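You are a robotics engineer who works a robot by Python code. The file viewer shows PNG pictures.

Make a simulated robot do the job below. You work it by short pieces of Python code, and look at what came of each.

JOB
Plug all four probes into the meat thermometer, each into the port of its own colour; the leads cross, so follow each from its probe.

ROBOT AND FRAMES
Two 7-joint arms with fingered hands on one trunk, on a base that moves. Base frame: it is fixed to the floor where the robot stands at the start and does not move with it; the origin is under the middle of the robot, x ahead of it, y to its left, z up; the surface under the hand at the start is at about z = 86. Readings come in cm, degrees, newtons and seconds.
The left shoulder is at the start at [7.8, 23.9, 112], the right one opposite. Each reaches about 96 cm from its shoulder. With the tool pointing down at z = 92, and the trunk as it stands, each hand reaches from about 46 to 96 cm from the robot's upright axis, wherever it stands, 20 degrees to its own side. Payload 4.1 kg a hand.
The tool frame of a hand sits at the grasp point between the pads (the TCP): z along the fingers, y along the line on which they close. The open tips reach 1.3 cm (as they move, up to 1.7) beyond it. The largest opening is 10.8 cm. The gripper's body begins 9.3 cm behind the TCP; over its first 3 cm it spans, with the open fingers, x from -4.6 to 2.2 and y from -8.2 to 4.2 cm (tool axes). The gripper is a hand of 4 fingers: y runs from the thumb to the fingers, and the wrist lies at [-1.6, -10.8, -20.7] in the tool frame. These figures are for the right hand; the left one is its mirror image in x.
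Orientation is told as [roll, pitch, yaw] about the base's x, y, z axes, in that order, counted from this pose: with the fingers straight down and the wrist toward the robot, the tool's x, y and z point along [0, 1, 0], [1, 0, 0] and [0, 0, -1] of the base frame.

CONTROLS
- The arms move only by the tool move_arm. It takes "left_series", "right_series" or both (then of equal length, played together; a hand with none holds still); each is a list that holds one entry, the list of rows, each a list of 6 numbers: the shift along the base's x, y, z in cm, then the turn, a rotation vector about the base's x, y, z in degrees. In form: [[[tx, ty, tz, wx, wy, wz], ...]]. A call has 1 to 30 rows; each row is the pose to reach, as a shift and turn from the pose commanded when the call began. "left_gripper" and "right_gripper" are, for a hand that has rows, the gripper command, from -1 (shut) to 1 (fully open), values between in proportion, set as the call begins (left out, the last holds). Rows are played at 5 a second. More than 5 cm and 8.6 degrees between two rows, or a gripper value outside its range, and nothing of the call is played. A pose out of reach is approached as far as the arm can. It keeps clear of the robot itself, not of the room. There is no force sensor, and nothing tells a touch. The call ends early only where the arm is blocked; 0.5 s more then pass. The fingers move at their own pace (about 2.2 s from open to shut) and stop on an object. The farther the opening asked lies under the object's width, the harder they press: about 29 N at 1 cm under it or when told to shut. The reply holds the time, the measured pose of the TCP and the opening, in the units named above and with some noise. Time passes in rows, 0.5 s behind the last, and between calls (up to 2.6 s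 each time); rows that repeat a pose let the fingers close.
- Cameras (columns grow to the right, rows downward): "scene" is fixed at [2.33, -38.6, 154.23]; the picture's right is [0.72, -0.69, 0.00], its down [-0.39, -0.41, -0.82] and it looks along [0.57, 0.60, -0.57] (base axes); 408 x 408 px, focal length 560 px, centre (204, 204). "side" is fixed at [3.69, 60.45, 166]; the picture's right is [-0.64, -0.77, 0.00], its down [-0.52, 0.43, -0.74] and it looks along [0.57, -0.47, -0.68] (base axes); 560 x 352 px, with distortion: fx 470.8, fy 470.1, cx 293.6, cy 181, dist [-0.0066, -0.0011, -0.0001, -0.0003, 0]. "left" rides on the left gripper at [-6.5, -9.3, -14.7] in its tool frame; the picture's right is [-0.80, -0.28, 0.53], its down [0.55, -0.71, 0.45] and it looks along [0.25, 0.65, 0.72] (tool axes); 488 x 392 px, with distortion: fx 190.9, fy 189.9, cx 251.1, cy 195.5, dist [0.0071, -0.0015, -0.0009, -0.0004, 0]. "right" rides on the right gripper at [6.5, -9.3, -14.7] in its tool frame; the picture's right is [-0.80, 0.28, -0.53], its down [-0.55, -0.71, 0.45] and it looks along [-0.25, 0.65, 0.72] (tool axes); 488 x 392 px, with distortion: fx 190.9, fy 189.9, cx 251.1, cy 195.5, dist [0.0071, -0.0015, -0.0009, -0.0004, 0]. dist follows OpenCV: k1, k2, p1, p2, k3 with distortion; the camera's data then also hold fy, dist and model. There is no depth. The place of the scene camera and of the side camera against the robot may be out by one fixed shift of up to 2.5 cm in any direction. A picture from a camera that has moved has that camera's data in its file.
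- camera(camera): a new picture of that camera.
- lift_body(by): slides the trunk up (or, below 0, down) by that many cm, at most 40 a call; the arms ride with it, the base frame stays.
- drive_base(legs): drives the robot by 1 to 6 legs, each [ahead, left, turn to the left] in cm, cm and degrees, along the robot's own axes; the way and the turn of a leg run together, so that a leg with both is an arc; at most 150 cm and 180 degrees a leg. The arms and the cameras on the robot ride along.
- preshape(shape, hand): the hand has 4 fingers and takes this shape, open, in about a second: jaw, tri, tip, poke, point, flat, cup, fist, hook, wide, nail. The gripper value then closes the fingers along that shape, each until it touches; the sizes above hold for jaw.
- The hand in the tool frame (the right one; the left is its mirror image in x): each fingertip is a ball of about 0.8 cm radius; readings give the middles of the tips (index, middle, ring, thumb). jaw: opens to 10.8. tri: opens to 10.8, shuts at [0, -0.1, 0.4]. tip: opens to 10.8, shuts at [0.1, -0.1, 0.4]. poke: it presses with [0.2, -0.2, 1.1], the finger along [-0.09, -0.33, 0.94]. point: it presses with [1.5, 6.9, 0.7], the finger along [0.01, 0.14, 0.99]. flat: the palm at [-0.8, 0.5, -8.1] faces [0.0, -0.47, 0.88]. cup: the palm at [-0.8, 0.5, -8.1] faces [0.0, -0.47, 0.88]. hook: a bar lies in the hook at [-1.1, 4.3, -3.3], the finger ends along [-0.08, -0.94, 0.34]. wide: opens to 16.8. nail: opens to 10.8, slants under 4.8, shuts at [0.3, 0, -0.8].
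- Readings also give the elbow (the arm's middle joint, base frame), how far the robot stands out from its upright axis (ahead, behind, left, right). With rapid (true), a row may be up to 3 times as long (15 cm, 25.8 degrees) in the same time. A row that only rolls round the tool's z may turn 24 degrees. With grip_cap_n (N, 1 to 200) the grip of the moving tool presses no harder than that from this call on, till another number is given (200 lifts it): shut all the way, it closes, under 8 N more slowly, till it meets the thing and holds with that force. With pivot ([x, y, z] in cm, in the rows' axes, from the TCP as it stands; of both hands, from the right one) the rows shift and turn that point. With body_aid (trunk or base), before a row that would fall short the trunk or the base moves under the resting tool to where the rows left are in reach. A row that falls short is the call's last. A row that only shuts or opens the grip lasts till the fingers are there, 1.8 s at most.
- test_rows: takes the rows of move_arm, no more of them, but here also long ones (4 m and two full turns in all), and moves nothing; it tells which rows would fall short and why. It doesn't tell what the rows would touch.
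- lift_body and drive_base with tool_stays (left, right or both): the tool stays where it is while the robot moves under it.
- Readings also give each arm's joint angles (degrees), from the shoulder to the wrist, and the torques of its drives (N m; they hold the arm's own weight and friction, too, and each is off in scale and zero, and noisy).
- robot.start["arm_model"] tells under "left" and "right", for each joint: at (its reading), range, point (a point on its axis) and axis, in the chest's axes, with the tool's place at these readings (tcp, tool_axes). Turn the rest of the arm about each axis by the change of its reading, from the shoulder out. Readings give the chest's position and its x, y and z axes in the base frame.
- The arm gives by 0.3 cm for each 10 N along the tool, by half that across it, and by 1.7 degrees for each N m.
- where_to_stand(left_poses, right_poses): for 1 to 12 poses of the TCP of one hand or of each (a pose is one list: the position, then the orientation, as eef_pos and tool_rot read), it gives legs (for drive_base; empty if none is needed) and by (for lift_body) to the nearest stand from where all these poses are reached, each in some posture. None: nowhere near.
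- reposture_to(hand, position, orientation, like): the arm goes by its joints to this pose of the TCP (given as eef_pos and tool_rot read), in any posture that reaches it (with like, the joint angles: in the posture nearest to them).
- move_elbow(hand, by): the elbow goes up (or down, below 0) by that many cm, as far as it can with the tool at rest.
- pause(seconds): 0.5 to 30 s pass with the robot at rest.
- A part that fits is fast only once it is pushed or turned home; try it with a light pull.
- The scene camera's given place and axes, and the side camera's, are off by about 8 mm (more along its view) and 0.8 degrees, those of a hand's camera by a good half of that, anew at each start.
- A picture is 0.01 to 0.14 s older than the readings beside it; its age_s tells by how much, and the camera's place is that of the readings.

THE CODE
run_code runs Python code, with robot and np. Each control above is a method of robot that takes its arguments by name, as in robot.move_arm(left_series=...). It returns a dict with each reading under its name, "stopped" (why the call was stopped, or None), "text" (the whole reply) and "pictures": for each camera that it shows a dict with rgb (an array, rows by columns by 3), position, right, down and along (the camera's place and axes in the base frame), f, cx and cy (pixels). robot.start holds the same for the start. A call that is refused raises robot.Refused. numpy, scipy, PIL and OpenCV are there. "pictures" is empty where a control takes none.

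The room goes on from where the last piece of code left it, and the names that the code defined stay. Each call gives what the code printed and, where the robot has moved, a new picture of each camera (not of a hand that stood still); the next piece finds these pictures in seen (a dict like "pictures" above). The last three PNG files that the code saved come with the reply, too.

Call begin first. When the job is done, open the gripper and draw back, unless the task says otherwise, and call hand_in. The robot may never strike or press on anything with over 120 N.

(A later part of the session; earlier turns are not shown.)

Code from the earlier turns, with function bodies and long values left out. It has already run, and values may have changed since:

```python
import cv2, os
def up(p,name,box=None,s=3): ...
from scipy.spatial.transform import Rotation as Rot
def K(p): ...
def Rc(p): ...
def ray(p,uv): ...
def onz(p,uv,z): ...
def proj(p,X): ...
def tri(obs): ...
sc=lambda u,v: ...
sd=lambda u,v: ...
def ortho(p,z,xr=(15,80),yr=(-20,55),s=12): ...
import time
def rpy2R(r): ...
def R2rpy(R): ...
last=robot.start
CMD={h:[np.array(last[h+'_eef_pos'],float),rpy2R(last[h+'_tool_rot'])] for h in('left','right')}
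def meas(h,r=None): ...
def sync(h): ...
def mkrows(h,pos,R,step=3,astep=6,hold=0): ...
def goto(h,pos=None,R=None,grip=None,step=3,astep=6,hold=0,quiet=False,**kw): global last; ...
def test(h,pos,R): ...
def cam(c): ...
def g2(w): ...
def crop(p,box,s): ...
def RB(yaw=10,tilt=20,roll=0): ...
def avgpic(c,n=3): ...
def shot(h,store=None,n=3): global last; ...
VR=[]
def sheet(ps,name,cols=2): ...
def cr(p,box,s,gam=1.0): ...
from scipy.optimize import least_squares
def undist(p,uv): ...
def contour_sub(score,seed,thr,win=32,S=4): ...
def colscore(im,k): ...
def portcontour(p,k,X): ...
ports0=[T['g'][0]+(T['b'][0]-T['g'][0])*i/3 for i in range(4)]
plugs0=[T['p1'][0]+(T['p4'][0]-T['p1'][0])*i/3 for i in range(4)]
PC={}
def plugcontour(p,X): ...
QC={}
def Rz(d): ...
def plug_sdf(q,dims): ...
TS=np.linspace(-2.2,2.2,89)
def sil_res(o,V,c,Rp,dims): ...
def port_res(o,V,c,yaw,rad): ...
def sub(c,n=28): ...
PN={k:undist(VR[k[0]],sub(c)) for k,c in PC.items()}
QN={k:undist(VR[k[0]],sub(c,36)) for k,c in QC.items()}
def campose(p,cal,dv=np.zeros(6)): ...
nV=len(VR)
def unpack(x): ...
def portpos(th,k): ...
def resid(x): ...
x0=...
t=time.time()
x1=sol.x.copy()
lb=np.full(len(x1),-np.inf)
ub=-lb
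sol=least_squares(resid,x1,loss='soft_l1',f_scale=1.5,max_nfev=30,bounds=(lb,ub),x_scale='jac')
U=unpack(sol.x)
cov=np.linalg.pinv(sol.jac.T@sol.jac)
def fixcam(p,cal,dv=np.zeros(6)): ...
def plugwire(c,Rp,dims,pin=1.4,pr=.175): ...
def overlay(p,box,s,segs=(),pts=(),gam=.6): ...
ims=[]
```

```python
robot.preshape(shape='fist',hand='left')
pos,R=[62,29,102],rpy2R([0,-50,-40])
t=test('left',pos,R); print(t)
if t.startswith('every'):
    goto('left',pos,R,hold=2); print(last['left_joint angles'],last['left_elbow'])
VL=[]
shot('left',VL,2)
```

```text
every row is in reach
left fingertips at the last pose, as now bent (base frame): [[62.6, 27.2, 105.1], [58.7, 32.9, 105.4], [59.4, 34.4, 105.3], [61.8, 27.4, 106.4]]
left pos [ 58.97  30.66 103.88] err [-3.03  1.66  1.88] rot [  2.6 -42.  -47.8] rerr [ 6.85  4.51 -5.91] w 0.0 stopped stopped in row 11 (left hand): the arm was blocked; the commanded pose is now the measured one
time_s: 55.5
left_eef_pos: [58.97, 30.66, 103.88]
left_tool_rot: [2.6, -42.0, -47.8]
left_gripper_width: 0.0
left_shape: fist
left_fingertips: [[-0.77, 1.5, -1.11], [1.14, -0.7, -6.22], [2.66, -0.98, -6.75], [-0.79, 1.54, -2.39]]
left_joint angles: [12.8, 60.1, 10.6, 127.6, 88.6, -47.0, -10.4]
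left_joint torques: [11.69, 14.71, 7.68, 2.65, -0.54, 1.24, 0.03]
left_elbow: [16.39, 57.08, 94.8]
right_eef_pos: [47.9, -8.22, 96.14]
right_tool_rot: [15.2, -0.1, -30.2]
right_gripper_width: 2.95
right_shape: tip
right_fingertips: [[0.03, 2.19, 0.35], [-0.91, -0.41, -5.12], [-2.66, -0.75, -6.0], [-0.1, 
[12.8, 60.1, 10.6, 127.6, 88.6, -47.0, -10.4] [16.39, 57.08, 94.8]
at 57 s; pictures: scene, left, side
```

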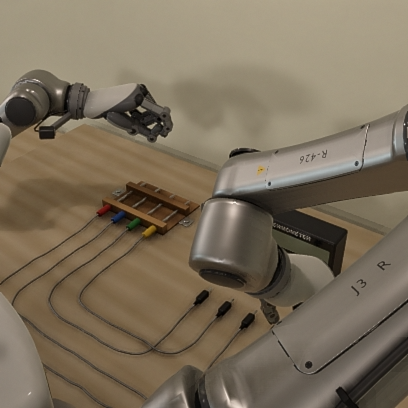

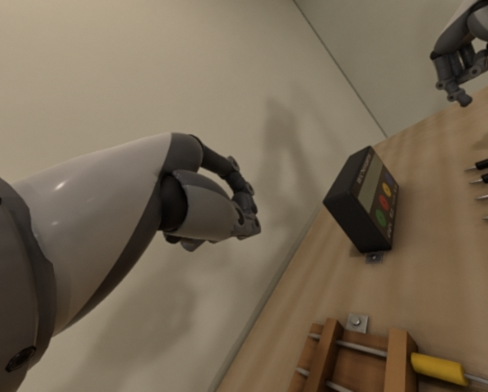

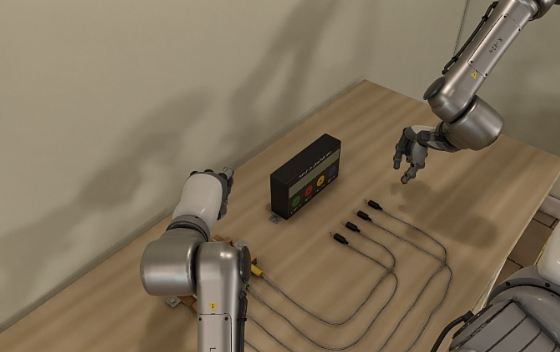

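```python
print(last['text'][-900:])
last=robot.move_elbow(hand='left',by=15)
print(last['text'])
sync('left')
```

```text
st
left_fingertips: [[-0.77, 1.5, -1.11], [1.14, -0.7, -6.22], [2.66, -0.98, -6.75], [-0.85, 1.7, -2.42]]
left_joint angles: [12.8, 60.0, 10.6, 127.5, 88.6, -47.0, -10.5]
left_joint torques: [11.18, 15.34, 7.21, 2.73, -0.6, 1.19, 0.02]
left_elbow: [16.83, 57.18, 94.63]
right_eef_pos: [47.92, -8.18, 96.13]
right_tool_rot: [15.2, -0.1, -30.2]
right_gripper_width: 2.95
right_shape: tip
right_fingertips: [[0.03, 2.19, 0.35], [-0.91, -0.41, -5.12], [-2.66, -0.75, -6.0], [-0.1, -2.34, 0.37]]
right_joint angles: [121.9, 48.9, -106.3, 131.8, -109.8, 73.3, -33.2]
right_joint torques: [17.03, 3.52, 5.97, -1.9, -0.02, 0.29, -0.25]
right_elbow: [38.38, -34.6, 136.46]
trunk travel left (down, up): [-62.4, 31.6]
robot x, y, heading: [-0.16, -0.07, 0.0]
stands out: [61.8, 28.9, 65.6, 42.2]
chest position: [0.35, 0.12, 111.69]
chest axes: [[1.0, 0.0, -0.0033], [0.0, 1.0, -0.0014], [0.0033, 0.0014, 1.0]]
time_s: 57.9
left_eef_pos: [58.99, 30.66, 103.88]
left_tool_rot: [2.6, -42.0, -47.8]
left_gripper_width: 0.0
left_shape: fist
left_fingertips: [[-0.77, 1.5, -1.11], [1.14, -0.7, -6.22], [2.66, -0.98, -6.75], [-0.78, 1.67, -2.53]]
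left_joint angles: [11.9, 86.2, -5.5, 127.2, 104.2, -18.1, -15.8]
left_joint torques: [10.95, 16.72, 9.54, -0.02, -0.72, 1.13, -0.03]
left_elbow: [13.33, 61.94, 109.96]
right_eef_pos: [47.91, -8.17, 96.12]
right_tool_rot: [15.2, -0.1, -30.2]
right_gripper_width: 2.95
right_shape: tip
right_fingertips: [[0.03, 2.19, 0.35], [-0.91, -0.41, -5.12], [-2.66, -0.75, -6.0], [-0.1, -2.34, 0.37]]
right_joint angles: [121.8, 48.8, -106.4, 131.8, -109.9, 73.3, -33.1]
right_joint torques: [16.43, 3.5, 6.03, -1.74, 0.04, 0.24, -0.33]
right_elbow: [38.36, -34.85, 136.55]
trunk travel left (down, up): [-62.4, 31.6]
robot x, y, heading: [-0.16, -0.07, 0.0]
stands out: [61.8, 28.9, 69.4, 42.2]
chest position: [0.25, 0.15, 111.77]
chest axes: [[1.0, 0.0, -0.0031], [0.0, 1.0, -0.0015], [0.0031, 0.0015, 1.0]]
at 58 s; pictures: scene, side
```

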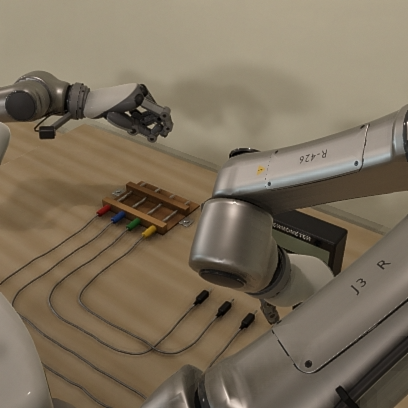

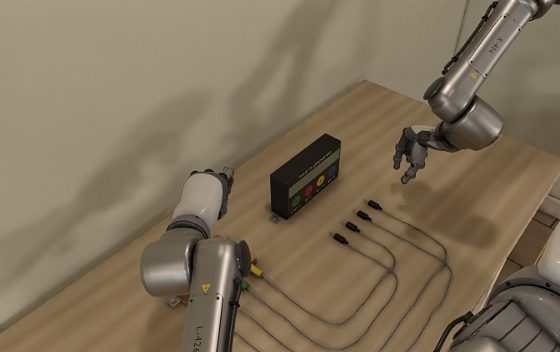

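```python
def safego(h,pos,R=None,minel=108,seg=4,aseg=8,**kw):
    global last
    R=CMD[h][1].copy() if R is None else (rpy2R(R) if np.ndim(R)==1 else np.array(R))
    p0,Ra=CMD[h][0].copy(),CMD[h][1].copy(); d=np.array(pos,float)-p0; w=Rot.from_matrix(R@Ra.T).as_rotvec(degrees=True)
    n=max(1,int(np.ceil(max(np.linalg.norm(d)/seg,np.linalg.norm(w)/aseg))))
    for i in range(1,n+1):
        if last[h+'_elbow'][2]<minel:
            last=robot.move_elbow(hand=h,by=8); print('elbow raised',last[h+'_elbow'])
        goto(h,p0+d*i/n,Rot.from_rotvec(w*i/n,degrees=True).as_matrix()@Ra,quiet=i<n,hold=2 if i==n else 0,step=2,astep=4,**kw)
        if last['stopped']: return False
    print(' elbow',last[h+'_elbow'],'joints',last[h+'_joint angles'])
    return True
last=robot.move_elbow(hand='left',by=8); print(last['left_elbow'])
ok=safego('left',[63,26,101],[0,-48,-42])
shot('left',VL,2)
if ok:
    ok=safego('left',[64,23,97],[0,-48,-42])
    p=shot('left',VL,2); print(p['position'])
```

```text
[13.83, 61.61, 118.04]
left pos [ 62.97  26.01 100.94] err [-0.03  0.01 -0.06] rot [ -0.1 -48.  -41.8] rerr [-0.05  0.04  0.13] w 0.0 stopped None
 elbow [19.59, 60.41, 117.48] joints [53.4, 92.2, -58.7, 126.3, 134.6, 8.4, -42.2]
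left pos [63.95 23.22 96.95] err [-0.05  0.22 -0.05] rot [ -0.1 -48.  -41.8] rerr [-0.05  0.04  0.13] w 0.0 stopped None
 elbow [23.01, 59.43, 115.9] joints [57.2, 86.5, -66.4, 125.0, 137.5, 13.2, -48.9]
[ 46.98  29.67 100.07]
at 66 s; pictures: scene, left, side
```

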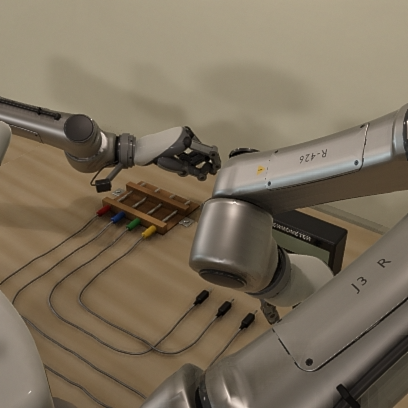

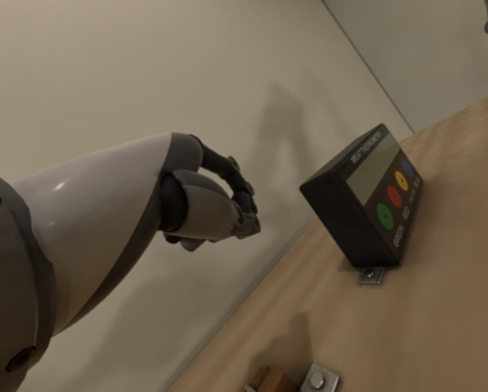

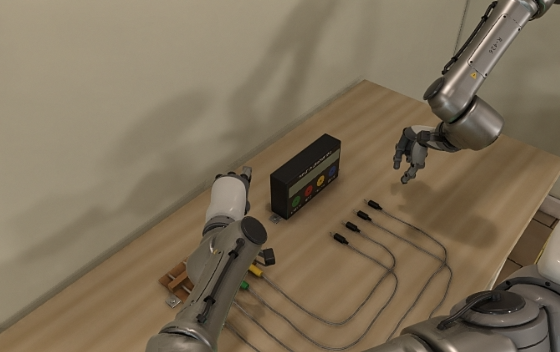

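```python
pos,R=[51,14,98],RB(100,0)
print(test('right',pos,R))
ok=safego('right',[48,2,100],RB(80,5))
ok=ok and safego('right',pos,R)
FS={}
ims=[]
if ok:
  for sh,w in [('tip',2.6),('tip',1.2),('nail',3.0),('nail',2.2),('nail',1.2),('tri',1.2)]:
    if sh!=last['right_shape']: last=robot.preshape(shape=sh,hand='right')
    goto('right',grip=g2(w),hold=9,quiet=True); print(sh,w,last['right_fingertips'],last['right_gripper_width'])
    p=avgpic('left',2); p['tips']=np.array(last['right_fingertips']); p['tp'],p['tR']=meas('right'); FS[sh,w]=p
    uv=proj(p,p['tp'])[0].round().astype(int); ims.append(cr(p,(uv[0]-70,uv[1]-90,uv[0]+70,uv[1]+50),3.5,.6))
  sheet(ims,'a.png',3)
```

```text
every row is in reach
right fingertips at the last pose, as now bent (base frame): [[53.1, 14.2, 97.8], [50.7, 12.8, 103.3], [50.7, 11.0, 104.1], [48.7, 13.3, 97.9]]
right pos [ 47.75   1.76 100.04] err [-0.25 -0.24  0.04] rot [  4.9  -0.2 -10. ] rerr [-0.13 -0.18 -0.  ] w 2.95 stopped None
 elbow [38.47, -27.63, 138.96] joints [126.6, 39.1, -100.5, 118.8, -98.5, 69.5, -60.4]
right pos [51.01 13.8  98.  ] err [ 0.01 -0.2   0.  ] rot [0.4 0.  9.9] rerr [ 0.39  0.07 -0.1 ] w 2.95 stopped None
 elbow [41.45, -19.02, 135.21] joints [122.8, 25.1, -97.6, 100.4, -99.2, 62.9, -83.1]
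tip 2.6 [[0.04, 1.94, 0.39], [-0.9, -0.52, -5.12], [-2.65, -0.79, -6.01], [-0.04, -2.25, 0.24]] 2.7
tip 1.2 [[0.08, 1.28, 0.26], [-0.87, -0.42, -4.96], [-2.65, -0.79, -6.01], [0.05, -1.53, 0.3]] 1.16
nail 3.0 [[0.08, 2.17, -0.66], [-0.9, -0.39, -5.11], [-2.65, -0.79, -6.01], [-0.09, -2.29, -0.91]] 2.8
nail 2.2 [[0.24, 1.93, -0.75], [-0.9, -0.39, -5.11], [-2.74, -0.78, -5.83], [-0.01, -1.9, -0.86]] 2.1
nail 1.2 [[0.32, 1.44, -0.77], [-0.9, -0.39, -5.11], [-2.72, -0.79, -5.97], [0.13, -1.42, -0.88]] 1.22
tri 1.2 [[0.78, 1.4, 0.35], [-1.02, 1.42, 0.5], [-2.72, -0.79, -5.97], [-0.04, -1.39, 0.36]] 1.08
at 94 s; pictures: scene, right, side, a.png
```

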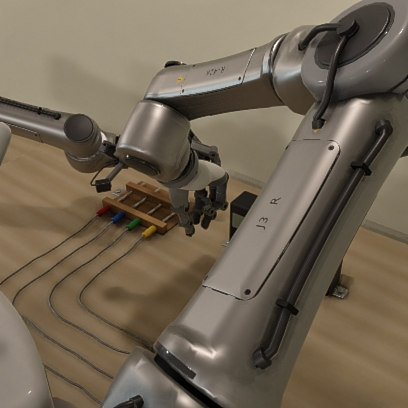

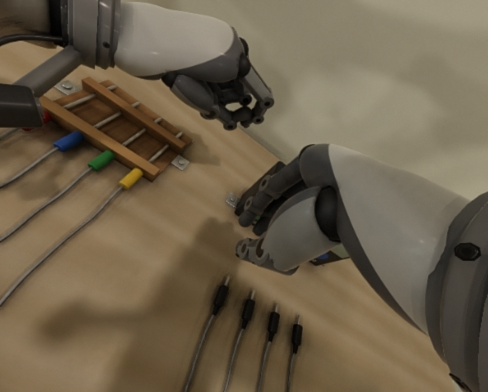

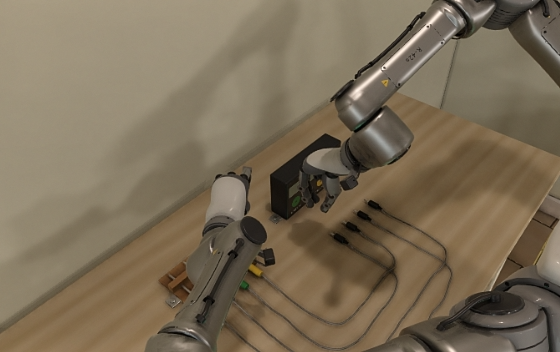

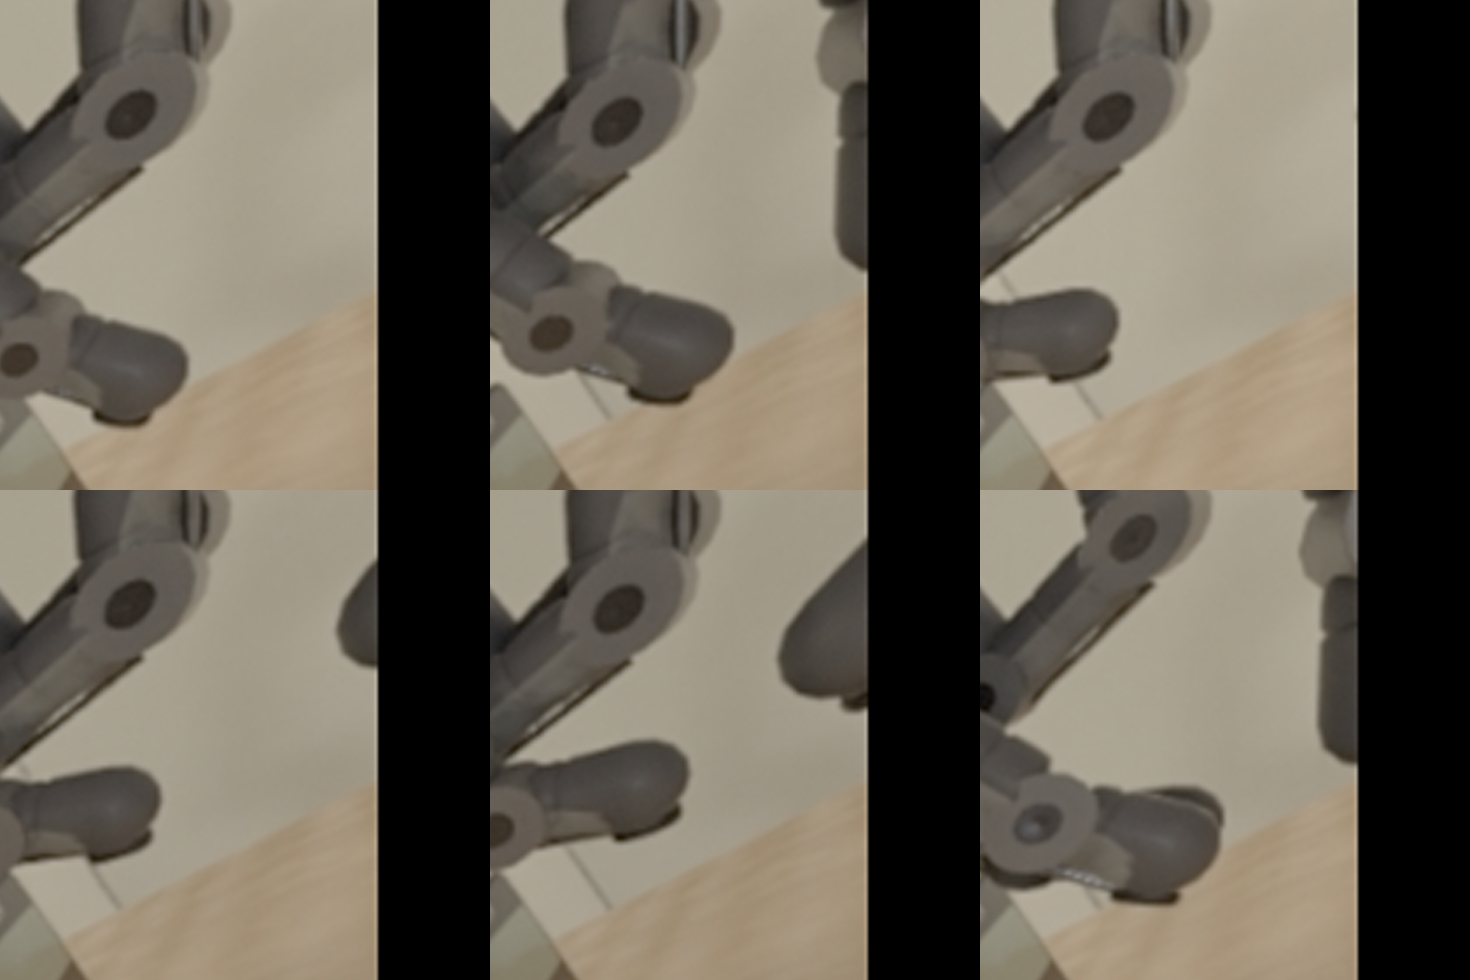

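```python
def virt(p,target,upv=(0,0,1),half=4,px=480,gam=.65):
    o=np.array(p['position']); a=np.array(target)-o; d=np.linalg.norm(a); a/=d
    r=np.cross(a,upv); r/=np.linalg.norm(r); dn=np.cross(a,r)
    f=px/2*d/half; uu,vv=np.meshgrid(np.arange(px)-px/2+.5,np.arange(px)-px/2+.5)
    D=(a+uu[...,None]/f*r+vv[...,None]/f*dn).reshape(-1,3)@Rc(p); k,ds=K(p)
    x=D[:,0]/D[:,2];y=D[:,1]/D[:,2];r2=x*x+y*y; g=1+ds[0]*r2+ds[1]*r2*r2
    u=k[0,0]*(x*g+2*ds[2]*x*y+ds[3]*(r2+2*x*x))+k[0,2]; v=k[1,1]*(y*g+ds[2]*(r2+2*y*y)+2*ds[3]*x*y)+k[1,2]
    src=((np.clip(p['rgb'],0,255)/255.)**gam*255).astype(np.float32)
    im=np.clip(cv2.remap(src,u.reshape(px,px).astype(np.float32),v.reshape(px,px).astype(np.float32),cv2.INTER_CUBIC),0,255).astype(np.uint8)
    return dict(rgb=im,position=o,right=r,down=dn,along=a,f=f,cx=px/2-.5,cy=px/2-.5)
def draw(q,segs=(),pts=(),circ=(),col=(0,255,255)):
    im=q['rgb']=np.ascontiguousarray(q['rgb']); f=lambda X:tuple(np.round(proj(q,X)[0]*16).astype(int).tolist())
    for a,b in segs: cv2.line(im,f(a),f(b),col,1,cv2.LINE_AA,4)
    for X in pts: cv2.circle(im,f(X),32,(255,0,255),-1,cv2.LINE_AA,4)
    for X,r in circ: cv2.circle(im,f(X),int(16*r*q['f']/np.linalg.norm(X-q['position'])),col,1,cv2.LINE_AA,4)
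    return q
ok=safego('left',[59,24,97],[0,-48,-58])
ok=ok and safego('right',[50,14.5,97],RB(108,0))
ims=[]
if ok:
  for sh,w in [('tri',1.2),('tip',2.6),('tip',1.2),('nail',3.0),('nail',2.2),('nail',1.2)]:
    if sh!=last['right_shape']: last=robot.preshape(shape=sh,hand='right')
    goto('right',grip=g2(w),hold=9,quiet=True); print(sh,w,last['right_fingertips'],last['right_gripper_width'])
    p=avgpic('left',3); p['tips']=np.array(last['right_fingertips']); p['tp'],p['tR']=meas('right'); FS[sh,w]=p
    q=virt(p,p['tp']+[0,0,1.5],half=5.5); tp,tR=p['tp'],p['tR']
    draw(q,[(tp+tR@[0,-5,z],tp+tR@[0,5,z]) for z in (0,1)],[tp],[(tp+tR@p['tips'][j],.8) for j in (0,3)])
    ims.append(q)
  sheet(ims,'a.png',3)
```

```text
elbow raised [19.89, 60.34, 110.15]
left pos [59.06 23.78 97.22] err [ 0.06 -0.22  0.22] rot [  0.3 -48.2 -57.7] rerr [-0.06 -0.28  0.52] w 0.0 stopped None
 elbow [19.16, 60.4, 108.91] joints [28.9, 82.3, -28.6, 117.5, 156.8, -19.3, -72.4]
right pos [49.98 14.24 97.21] err [-0.02 -0.26  0.21] rot [-0.2  0.  17.5] rerr [-0.19 -0.06 -0.5 ] w 1.08 stopped None
 elbow [41.52, -19.23, 134.94] joints [122.3, 25.3, -97.7, 102.3, -101.1, 59.0, -87.3]
tri 1.2 [[0.78, 1.4, 0.35], [-1.02, 1.42, 0.5], [-2.72, -0.79, -5.97], [-0.04, -1.39, 0.36]] 1.08
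tip 2.6 [[0.04, 2.02, 0.39], [-0.87, -0.42, -5.16], [-2.72, -0.79, -5.97], [-0.06, -2.26, 0.33]] 2.79
tip 1.2 [[0.05, 1.33, 0.44], [-0.87, -0.42, -5.16], [-2.72, -0.79, -5.97], [0.0, -1.46, 0.37]] 1.16
nail 3.0 [[0.1, 2.29, -0.69], [-0.87, -0.42, -5.16], [-2.73, -0.78, -5.89], [0.11, -2.38, -0.87]] 2.98
nail 2.2 [[0.2, 1.9, -0.75], [-0.87, -0.42, -5.16], [-2.76, -0.77, -6.09], [0.04, -1.85, -0.89]] 2.28
nail 1.2 [[0.21, 1.43, -0.75], [-0.87, -0.42, -5.16], [-2.76, -0.77, -6.09], [0.13, -1.42, -0.92]] 1.15
at 123 s; pictures: scene, right, left, side, a.png
```

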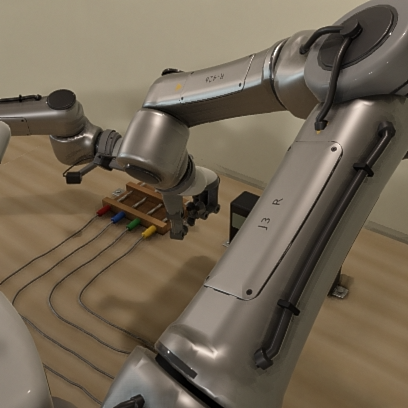

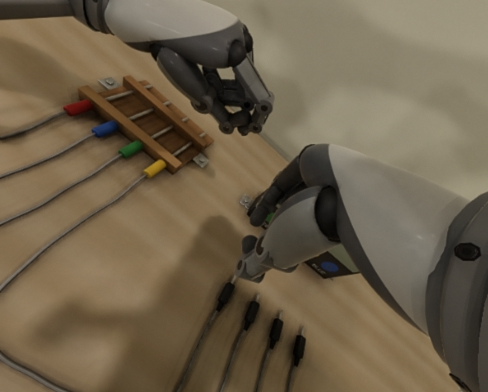

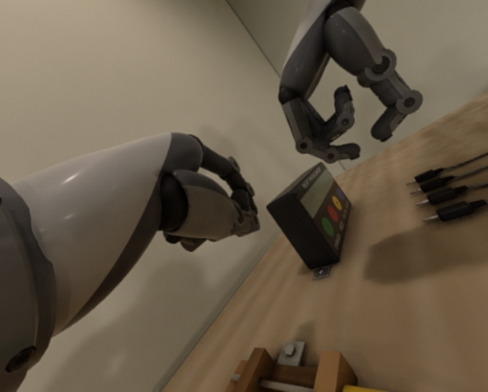

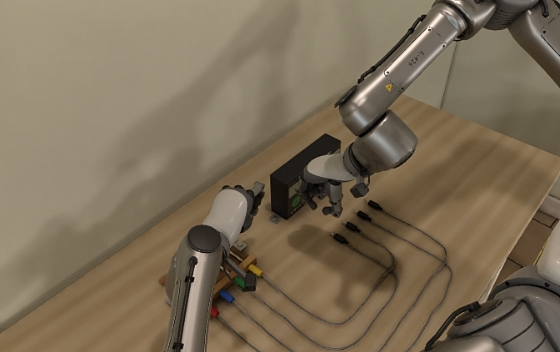

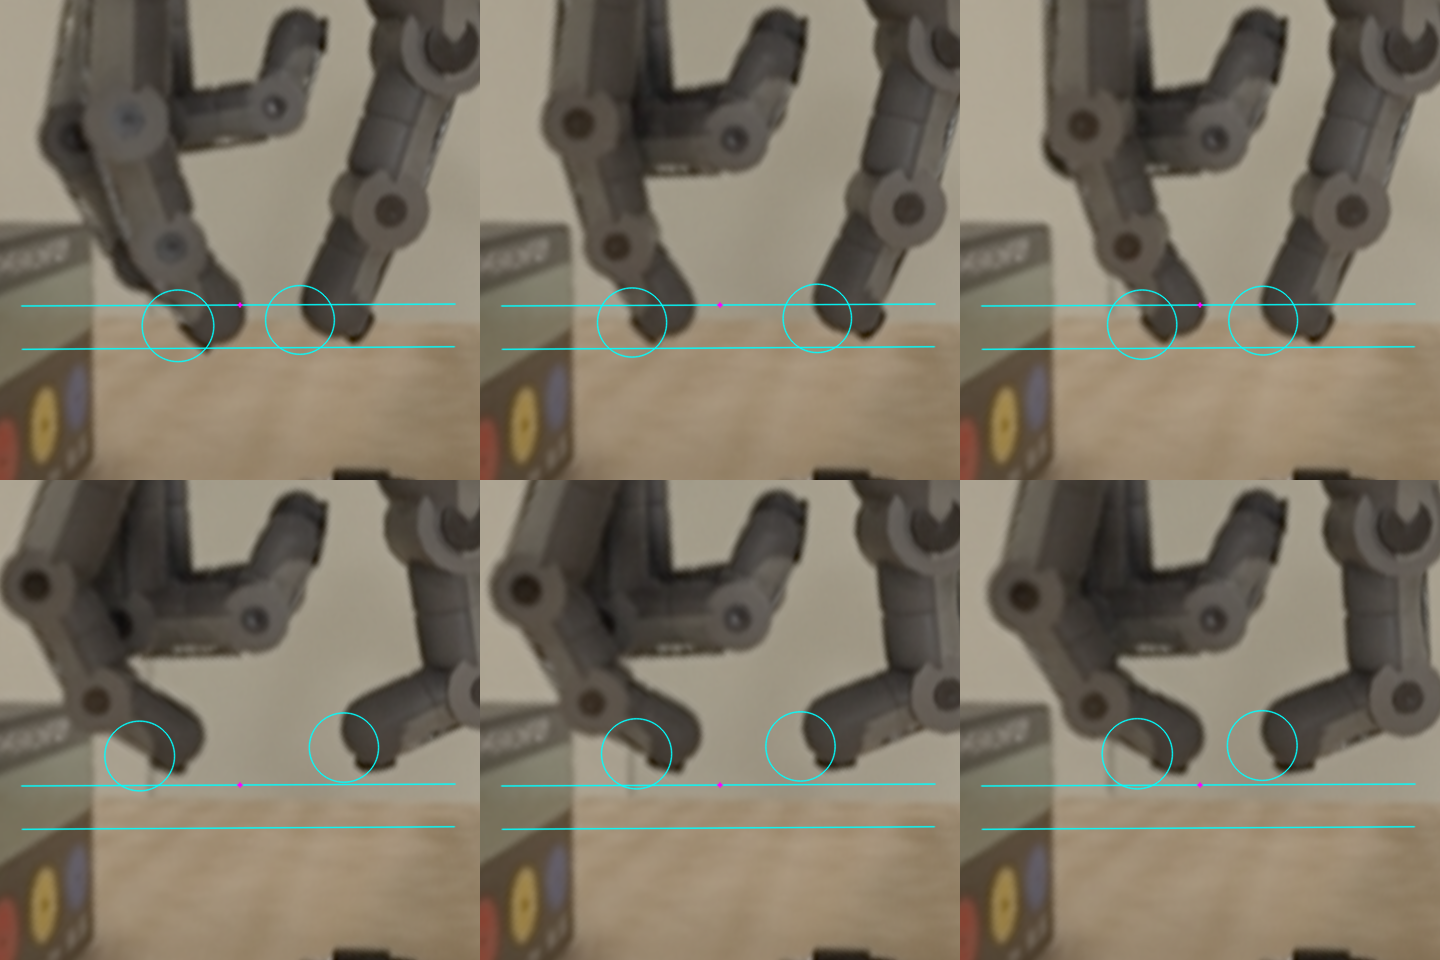

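```python
last=robot.preshape(shape='tip',hand='right')
ok=safego('right',[48,-14,102],RB(50,10),seg=8,aseg=16)
shot('left',VL,2)
last=robot.move_elbow(hand='left',by=5)
for pos,R in [([54,14,96],[0,-48,-62]),([51,10,95],[0,-50,-72]),([50,10,97],[0,-25,-60]),([50,12,98],[0,-10,-30])]:
    t=test('left',pos,rpy2R(R)); print(t.split('\n')[0])
    if not(ok and t.startswith('every')): continue
    ok=safego('left',pos,R)
    p=shot('left',VL,3); print(p['position'])
sheet(VL[-6:],'a.png',3)
```

```text
right pos [ 47.66 -14.42 102.07] err [-0.34 -0.42  0.07] rot [  9.8  -0.3 -40.2] rerr [-0.35 -0.1  -0.2 ] w 10.32 stopped None
 elbow [33.31, -39.66, 139.53] joints [128.6, 59.0, -107.8, 129.7, -96.4, 78.8, -43.8]
every row is in reach
left pos [54.15 13.91 96.11] err [ 0.15 -0.09  0.11] rot [ -0.1 -48.1 -61.6] rerr [-0.12  0.01  0.33] w 0.0 stopped None
 elbow [22.79, 59.37, 110.16] joints [42.4, 81.7, -47.0, 132.4, 145.5, -2.4, -61.9]
[40.11 25.99 99.24]
every row is in reach
elbow raised [23.55, 58.79, 108.87]
left pos [51.21 10.11 95.27] err [0.21 0.11 0.27] rot [  0.4 -50.  -72.2] rerr [ 0.08 -0.24  0.11] w 0.0 stopped None
 elbow [24.28, 58.37, 106.23] joints [39.7, 75.1, -43.2, 130.4, 149.4, -12.1, -69.4]
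[39.64 24.15 97.8 ]
every row is in reach
elbow raised [24.95, 58.15, 107.82]
left pos [50.09 10.   97.07] err [0.09 0.   0.07] rot [  0.2 -25.  -59.7] rerr [ 0.09 -0.16  0.38] w 0.0 stopped None
 elbow [29.81, 48.3, 135.02] joints [123.7, 72.3, -126.5, 139.3, 165.1, 14.9, -56.0]
[ 37.02  19.04 106.62]
left hand would fall short: row 2, 3 (row 2: joint 3, 4, 5 at its end (1 is at the shoulder); short by 0.4 cm and 6.0 degrees; another posture of the arm reaches the last pose; with body_aid the robot looks for a place from which the rows are in reach)
at 148 s; pictures: scene, right, left, side, a.png
```

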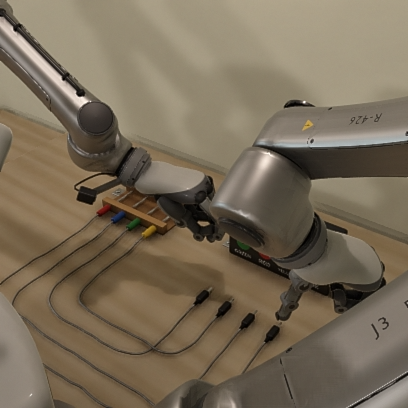

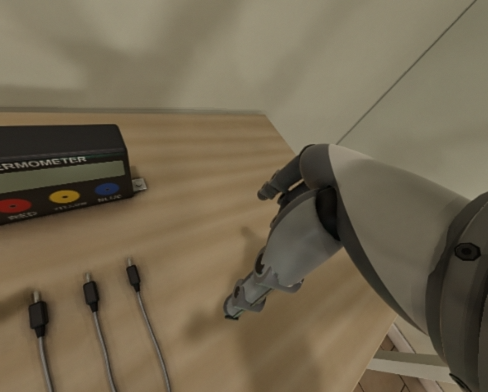

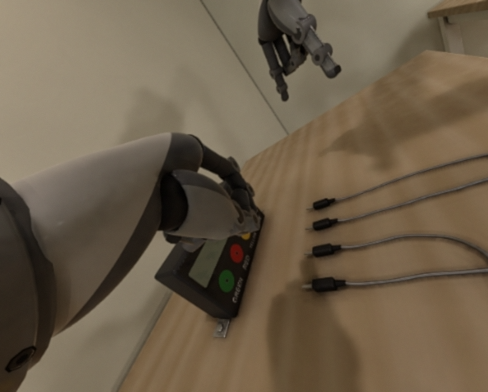

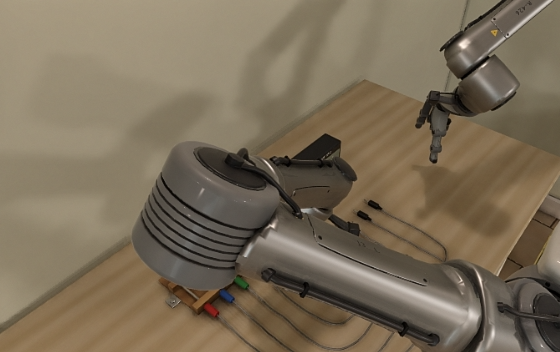

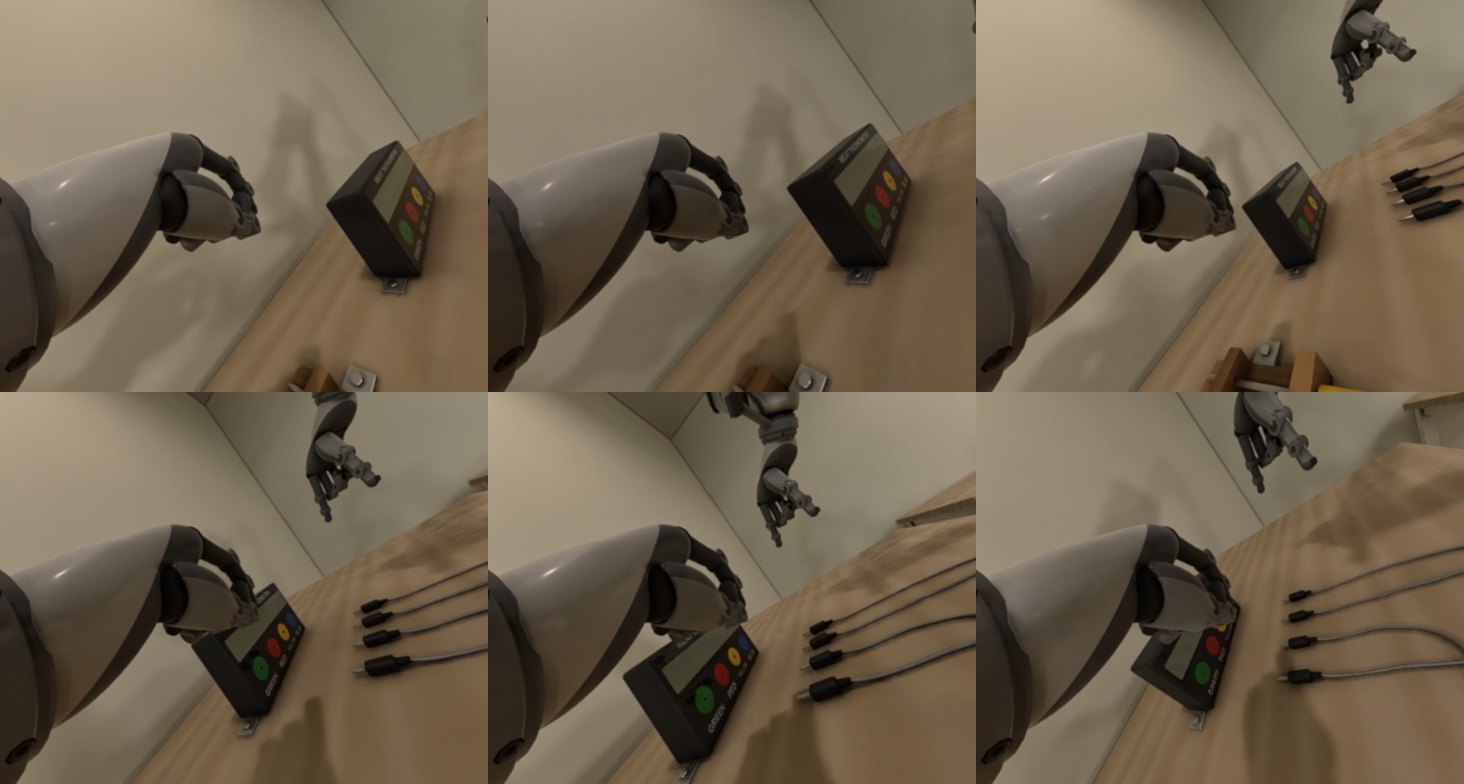

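```python
print(len(VL))
ports0=[portpos(U['th'],k) for k in range(4)]; plugs0=[np.r_[U['pl'][k,:2],U['pz']] for k in range(4)]
ims=[]
for p in VL[-4:]:
    q=virt(p,plugs0[0],half=3.5); draw(q,plugwire(plugs0[0],Rz(9.4),[2.4,1.2,.85,0,1.0])); ims.append(q)
for p in VL[-4:]:
    q=virt(p,(ports0[0]+ports0[1])/2,half=8); draw(q,pts=ports0); ims.append(q)
sheet(ims,'a.png',4)
```

```text
7
at 148 s; pictures: a.png
```

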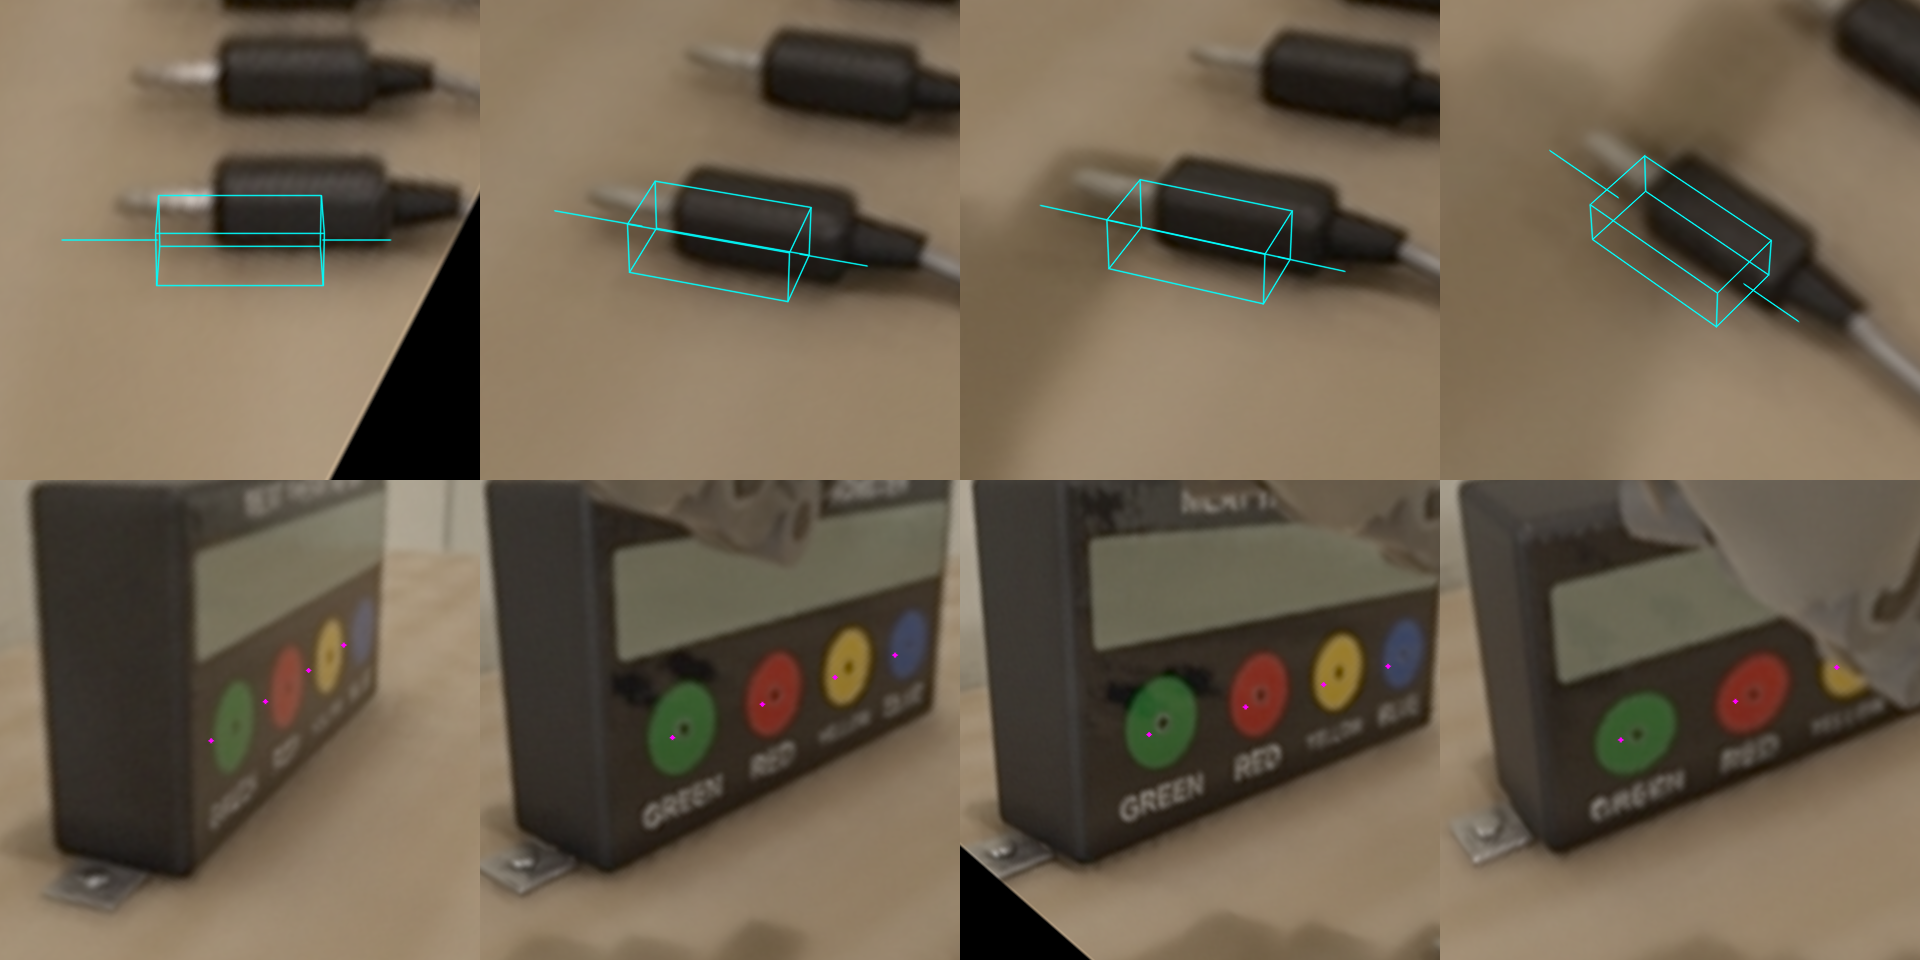

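```python
def plugcontour(p,X,fr=.25):
    im=p['rgb'].astype(float); uv=proj(p,X)[0]; u,v=int(round(uv[0])),int(round(uv[1]))
    if not(12<u<im.shape[1]-18 and 12<v<im.shape[0]-14): return None
    s=im[...,0]; w=s[max(v-20,0):v+21,max(u-20,0):u+21]
    lo=np.median(s[v-2:v+3,u-2:u+3]); hi=np.percentile(w,55)
    if hi-lo<55: return None
    return contour_sub(-s,uv,-(lo+fr*(hi-lo)))
# first guess of the left mount error from hand-picked port centres
pk=[(3,0,(236,726)),(3,2,(330,656)),(4,0,(204,729)),(4,2,(369,666)),(5,0,(203,722)),(5,2,(378,671)),(6,0,(197,734)),(6,1,(314,693))]
ob=[]
for i,k,uv in pk:
    q=virt(VL[i],(ports0[0]+ports0[1])/2,half=8); o,v=ray(q,(uv[0],uv[1]-480)); ob.append((i,ports0[k],v@Rc(VL[i])))
for i,uv in [(3,(300,203)),(4,(285,225)),(5,(289,210)),(6,(288,228))]:
    q=virt(VL[i],plugs0[0],half=3.5); o,v=ray(q,uv); ob.append((i,plugs0[0],v@Rc(VL[i])))
def f(c):
    out=[c/.4]
    for i,X,v in ob:
        o,R=campose(VL[i],c); d=(X-o)/np.linalg.norm(X-o); out.append((d-R@v)*190)
    return np.concatenate(out)
calL=least_squares(f,np.zeros(6)).x; print(calL)
ALL=VR+VL; isL=[0]*len(VR)+[1]*len(VL); PN={};QN={}
for i,p in enumerate(ALL):
    q=fixcam(p,calL if isL[i] else U['cal'])
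    for k in range(4):
        c=portcontour(q,k,ports0[k])
        if c is not None and len(c)>20 and (i,k) not in[(1,3),(16,2),(16,3),(15,3)] and not(isL[i] and k==3 and i<14): PN[i,k]=undist(p,sub(c,24))
        c=plugcontour(q,plugs0[k])
        if c is not None and len(c)>20 and (i,k) not in [(7,2),(7,3),(3,3)] and not (isL[i] and k>1) and i!=13: QN[i,k]=undist(p,sub(c,30))
print(sorted(QN))
nV=len(ALL)
def unpack(x):
    return dict(cal=x[:6],calL=x[6:12],th=np.r_[x[12:16],4.5,x[16]],pl=x[17:29].reshape(4,3),pz=x[29],dims=np.r_[x[30:33],.2,1.05,.4,.26],bias=x[33:38],dv=x[38:].reshape(-1,6))
def resid(x):
    u=unpack(x); out=[]; C=[campose(ALL[i],u['calL'] if isL[i] else u['cal'],u['dv'][i]) for i in range(nV)]
    for (i,k),N in PN.items():
        o,R=C[i]; out.append((port_res(o,N@R.T,portpos(u['th'],k),u['th'][3],u['th'][5])-u['bias'][k])/0.5)
    for (i,k),N in QN.items():
        o,R=C[i]; out.append((sil_res(o,N@R.T,np.r_[u['pl'][k,:2],u['pz']],Rz(u['pl'][k,2]),u['dims'])-u['bias'][4])/0.8)
    out.append(u['cal']/.4);out.append(u['calL']/.4); out.append((u['dv']/[.07,.07,.07,.1,.1,.1]).ravel()); out.append(u['bias']/0.2)
    return np.concatenate(out)
x0=np.r_[U['cal'],calL,U['th'][:4],1.33,U['pl'].ravel(),86.5,2.4,1.2,1.0,U['bias'][:4],0,np.zeros(6*nV)]
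sol=least_squares(resid,x0,loss='soft_l1',f_scale=1.0,max_nfev=14,x_scale='jac')
U2=unpack(sol.x); print(np.std(sol.fun))
for k,v in U2.items(): print(k,np.round(v,3 if k!='dv' else 2).tolist())
print(np.sqrt(np.diag(np.linalg.pinv(sol.jac.T@sol.jac)))[:38])
ims=[]
for i,k in [(4,0),(9,0),(6,0),(8,1),(13,0),(14,0),(15,0),(16,0)]:
    c=np.r_[U2['pl'][k,:2],U2['pz']]; q=virt(fixcam(ALL[i],U2['calL'] if isL[i] else U2['cal'],U2['dv'][i]),c,half=3.2,px=400)
    ims.append(draw(q,plugwire(c,Rz(U2['pl'][k,2]),U2['dims'])))
sheet(ims,'a.png',4)
```

```text
[-0.13  0.72  0.37 -0.19 -0.16  0.12]
[(0, 0), (0, 1), (0, 3), (1, 0), (1, 1), (1, 2), (1, 3), (2, 0), (2, 1), (2, 2), (2, 3), (3, 0), (3, 1), (3, 2), (4, 0), (4, 1), (4, 2), (4, 3), (5, 1), (5, 2), (5, 3), (6, 0), (6, 1), (6, 2), (6, 3), (8, 3), (9, 0), (9, 1), (9, 2), (9, 3), (15, 1), (16, 1)]
0.40847324651175154
cal [0.029, -0.122, -0.231, -0.146, -0.056, -0.118]
calL [-0.211, 0.496, 0.429, -0.438, -0.002, 0.073]
th [61.585, 4.859, 90.016, 9.505, 4.5, 1.338]
pl [[48.348, 9.493, 9.148], [49.082, 5.057, 9.369], [49.822, 0.626, 9.601], [50.538, -3.818, 9.125]]
pz 86.583
dims [2.463, 1.122, 0.95, 0.2, 1.05, 0.4, 0.26]
bias [0.164, 0.41, 0.64, 0.219, 0.049]
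dv [[-0.03, -0.01, -0.0, -0.03, 0.04, 0.06], [0.0, 0.05, 0.0, 0.04, -0.01, -0.01], [0.03, -0.01, -0.01, -0.04, 0.03, 0.09], [-0.01, -0.0, 0.05, 0.01, -0.02, -0.02], [-0.01, -0.0, 0.0, -0.01, 0.0, 0.02], [-0.01, -0.02, 0.01, -0.02, 0.01, -0.01], [0.0, -0.02, -0.0, 0.01, -0.01, -0.05], [-0.0, 0.02, 0.04, -0.0, 0.01, -0.01], [-0.05, 0.05, -0.06, 0.07, 0.02, -0.05], [0.05, -0.0, -0.03, -0.01, -0.02, 0.0], [-0.02, -0.03, 0.04, -0.06, -0.01, -0.03], [0.02, 0.02, 0.03, -0.02, -0.01, 0.01], [-0.09, -0.03, -0.03, 0.02, 0.04, -0.04], [0.02, 0.02, -0.01, 0.03, 0.0, 0.04], [0.0, -0.15, 0.01, 0.02, -0.01, -0.06], [0.04, 0.03, -0.07, 0.01, 0.01, 0.04], [0.03, 0.01, 0.01, 0.01, -0.03, 0.03]]
[0.1  0.12 0.14 0.15 0.15 0.15 0.12 0.16 0.1  0.18 0.16 0.14 0.07 0.07 0.15 0.19 0.01 0.07 0.06 0.65 0.07 0.06 0.57 0.07 0.06 0.68 0.07 0.06 0.69 0.16 0.03
 0.02 0.04 0.06 0.05 0.05 0.05 0.06]
at 148 s; pictures: a.png
```

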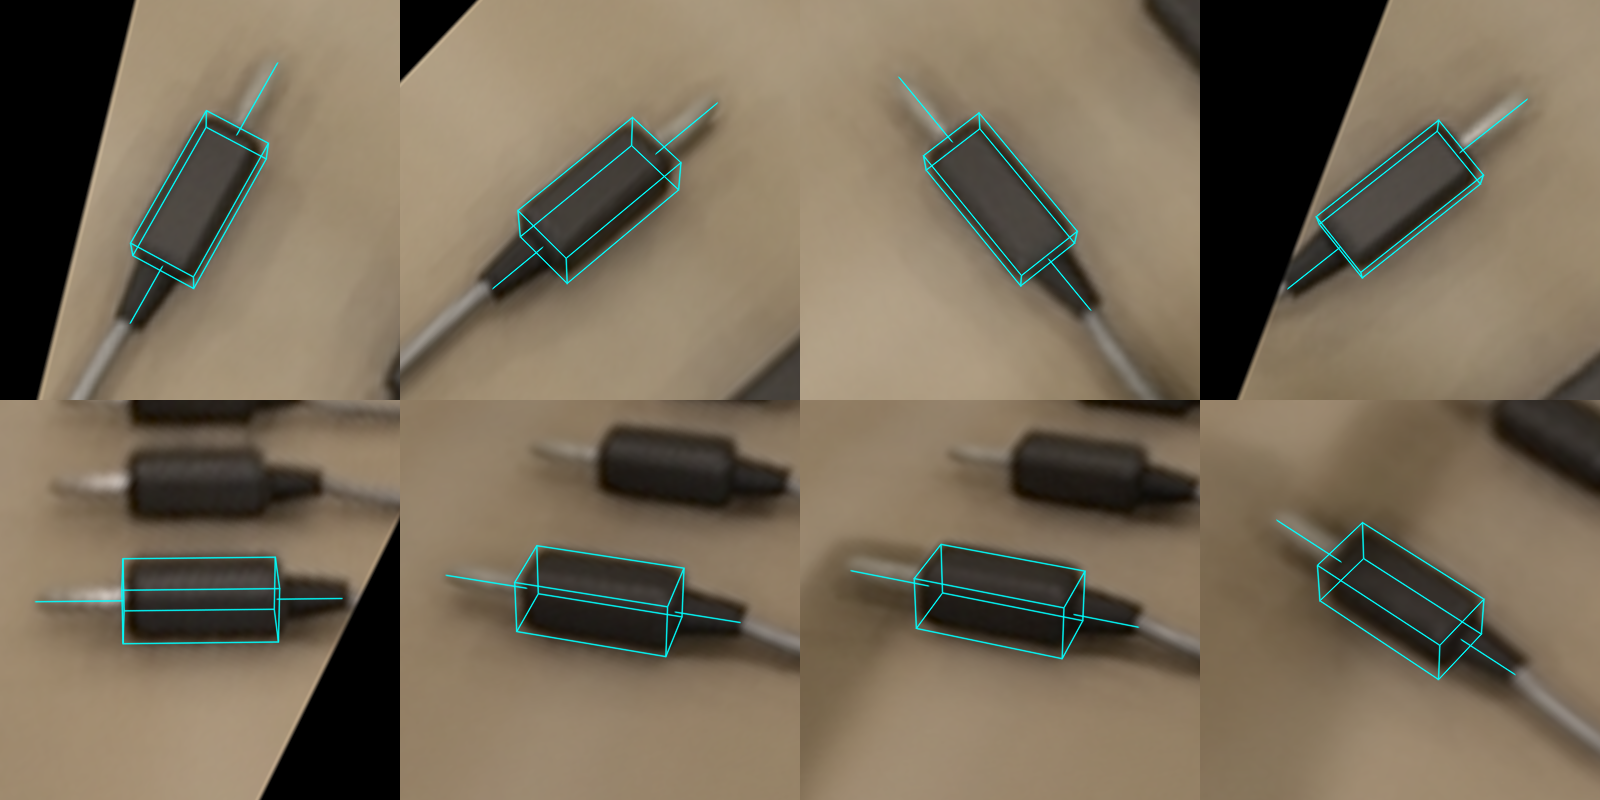

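```python
CAL={'right':U2['cal'],'left':U2['calL']}; TH=U2['th'].copy(); YAW=9.45; TH[3]=YAW
nn=Rz(YAW)[:,0]; ll=Rz(YAW)[:,1]; zz=np.array([0,0,1.]); FR=Rz(YAW)
PORT={c:portpos(TH,k) for k,c in enumerate(['green','red','yellow','blue'])}
PLUG={c:np.r_[U2['pl'][k,:2],U2['pz']] for k,c in enumerate(['green','yellow','red','blue'])}
DIMS=[2.45,1.1,1.0,.2,1.05,.4,.26]
print(PORT,PLUG)
ok=safego('left',[53,20,100],[0,-40,-60])
ok=ok and safego('left',[57,27,96.5],[0,-48,-58])
RG=RB(YAW,15)
goto('right',grip=g2(2.6),hold=8)
pos=PLUG['green']-0.3*nn+[0,0,7]
print(test('right',pos,RG))
if ok: ok=safego('right',[46,0,98],RG,seg=8,aseg=16)
if ok: ok=safego('right',pos,RG)
print(last['right_fingertips'])
```

```text
{'green': array([60.48, 11.52, 90.02]), 'red': array([61.22,  7.08, 90.02]), 'yellow': array([61.95,  2.64, 90.02]), 'blue': array([62.69, -1.8 , 90.02])} {'green': array([48.35,  9.49, 86.58]), 'yellow': array([49.08,  5.06, 86.58]), 'red': array([49.82,  0.63, 86.58]), 'blue': array([50.54, -3.82, 86.58])}
left pos [ 53.03  20.02 100.3 ] err [0.03 0.02 0.3 ] rot [  0.1 -40.1 -60. ] rerr [-0.05 -0.12  0.06] w 0.0 stopped None
 elbow [17.71, 60.56, 117.71] joints [46.5, 94.5, -45.8, 134.0, 143.2, -9.3, -49.7]
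left pos [57.1  27.04 96.58] err [0.1  0.04 0.08] rot [  0.1 -48.1 -58. ] rerr [-0.05 -0.11  0.07] w 0.0 stopped None
 elbow [14.72, 60.64, 103.32] joints [12.2, 76.1, -8.3, 119.2, 139.6, -27.6, -58.7]
right pos [ 47.69 -14.26 102.14] err [-0.31 -0.26  0.14] rot [ 10.2  -0.1 -40.3] rerr [ 0.09 -0.21 -0.3 ] w 2.54 stopped None
every row is in reach
right fingertips at the last pose, as now bent (base frame): [[48.4, 7.3, 93.3], [45.7, 9.3, 98.4], [43.8, 9.4, 98.8], [47.7, 11.3, 93.4]]
right pos [45.83 -0.04 98.11] err [-0.17 -0.04  0.11] rot [ 15.3  -0.2 -80.7] rerr [-0.15 -0.33 -0.15] w 2.54 stopped None
 elbow [39.87, -18.09, 136.85] joints [127.1, 24.2, -105.4, 106.6, -74.2, 90.8, 0.6]
right pos [47.96  9.27 93.88] err [-0.09 -0.17  0.3 ] rot [ 15.3  -0.1 -80.6] rerr [-0.05 -0.31 -0.05] w 2.54 stopped None
 elbow [40.42, -9.1, 131.76] joints [123.5, 9.4, -104.7, 88.1, -73.9, 92.2, -2.5]
[[0.03, 1.93, 0.43], [-1.01, -0.44, -5.15], [-2.76, -0.77, -6.09], [-0.07, -2.09, 0.27]]
at 166 s; pictures: scene, right, left, side
```

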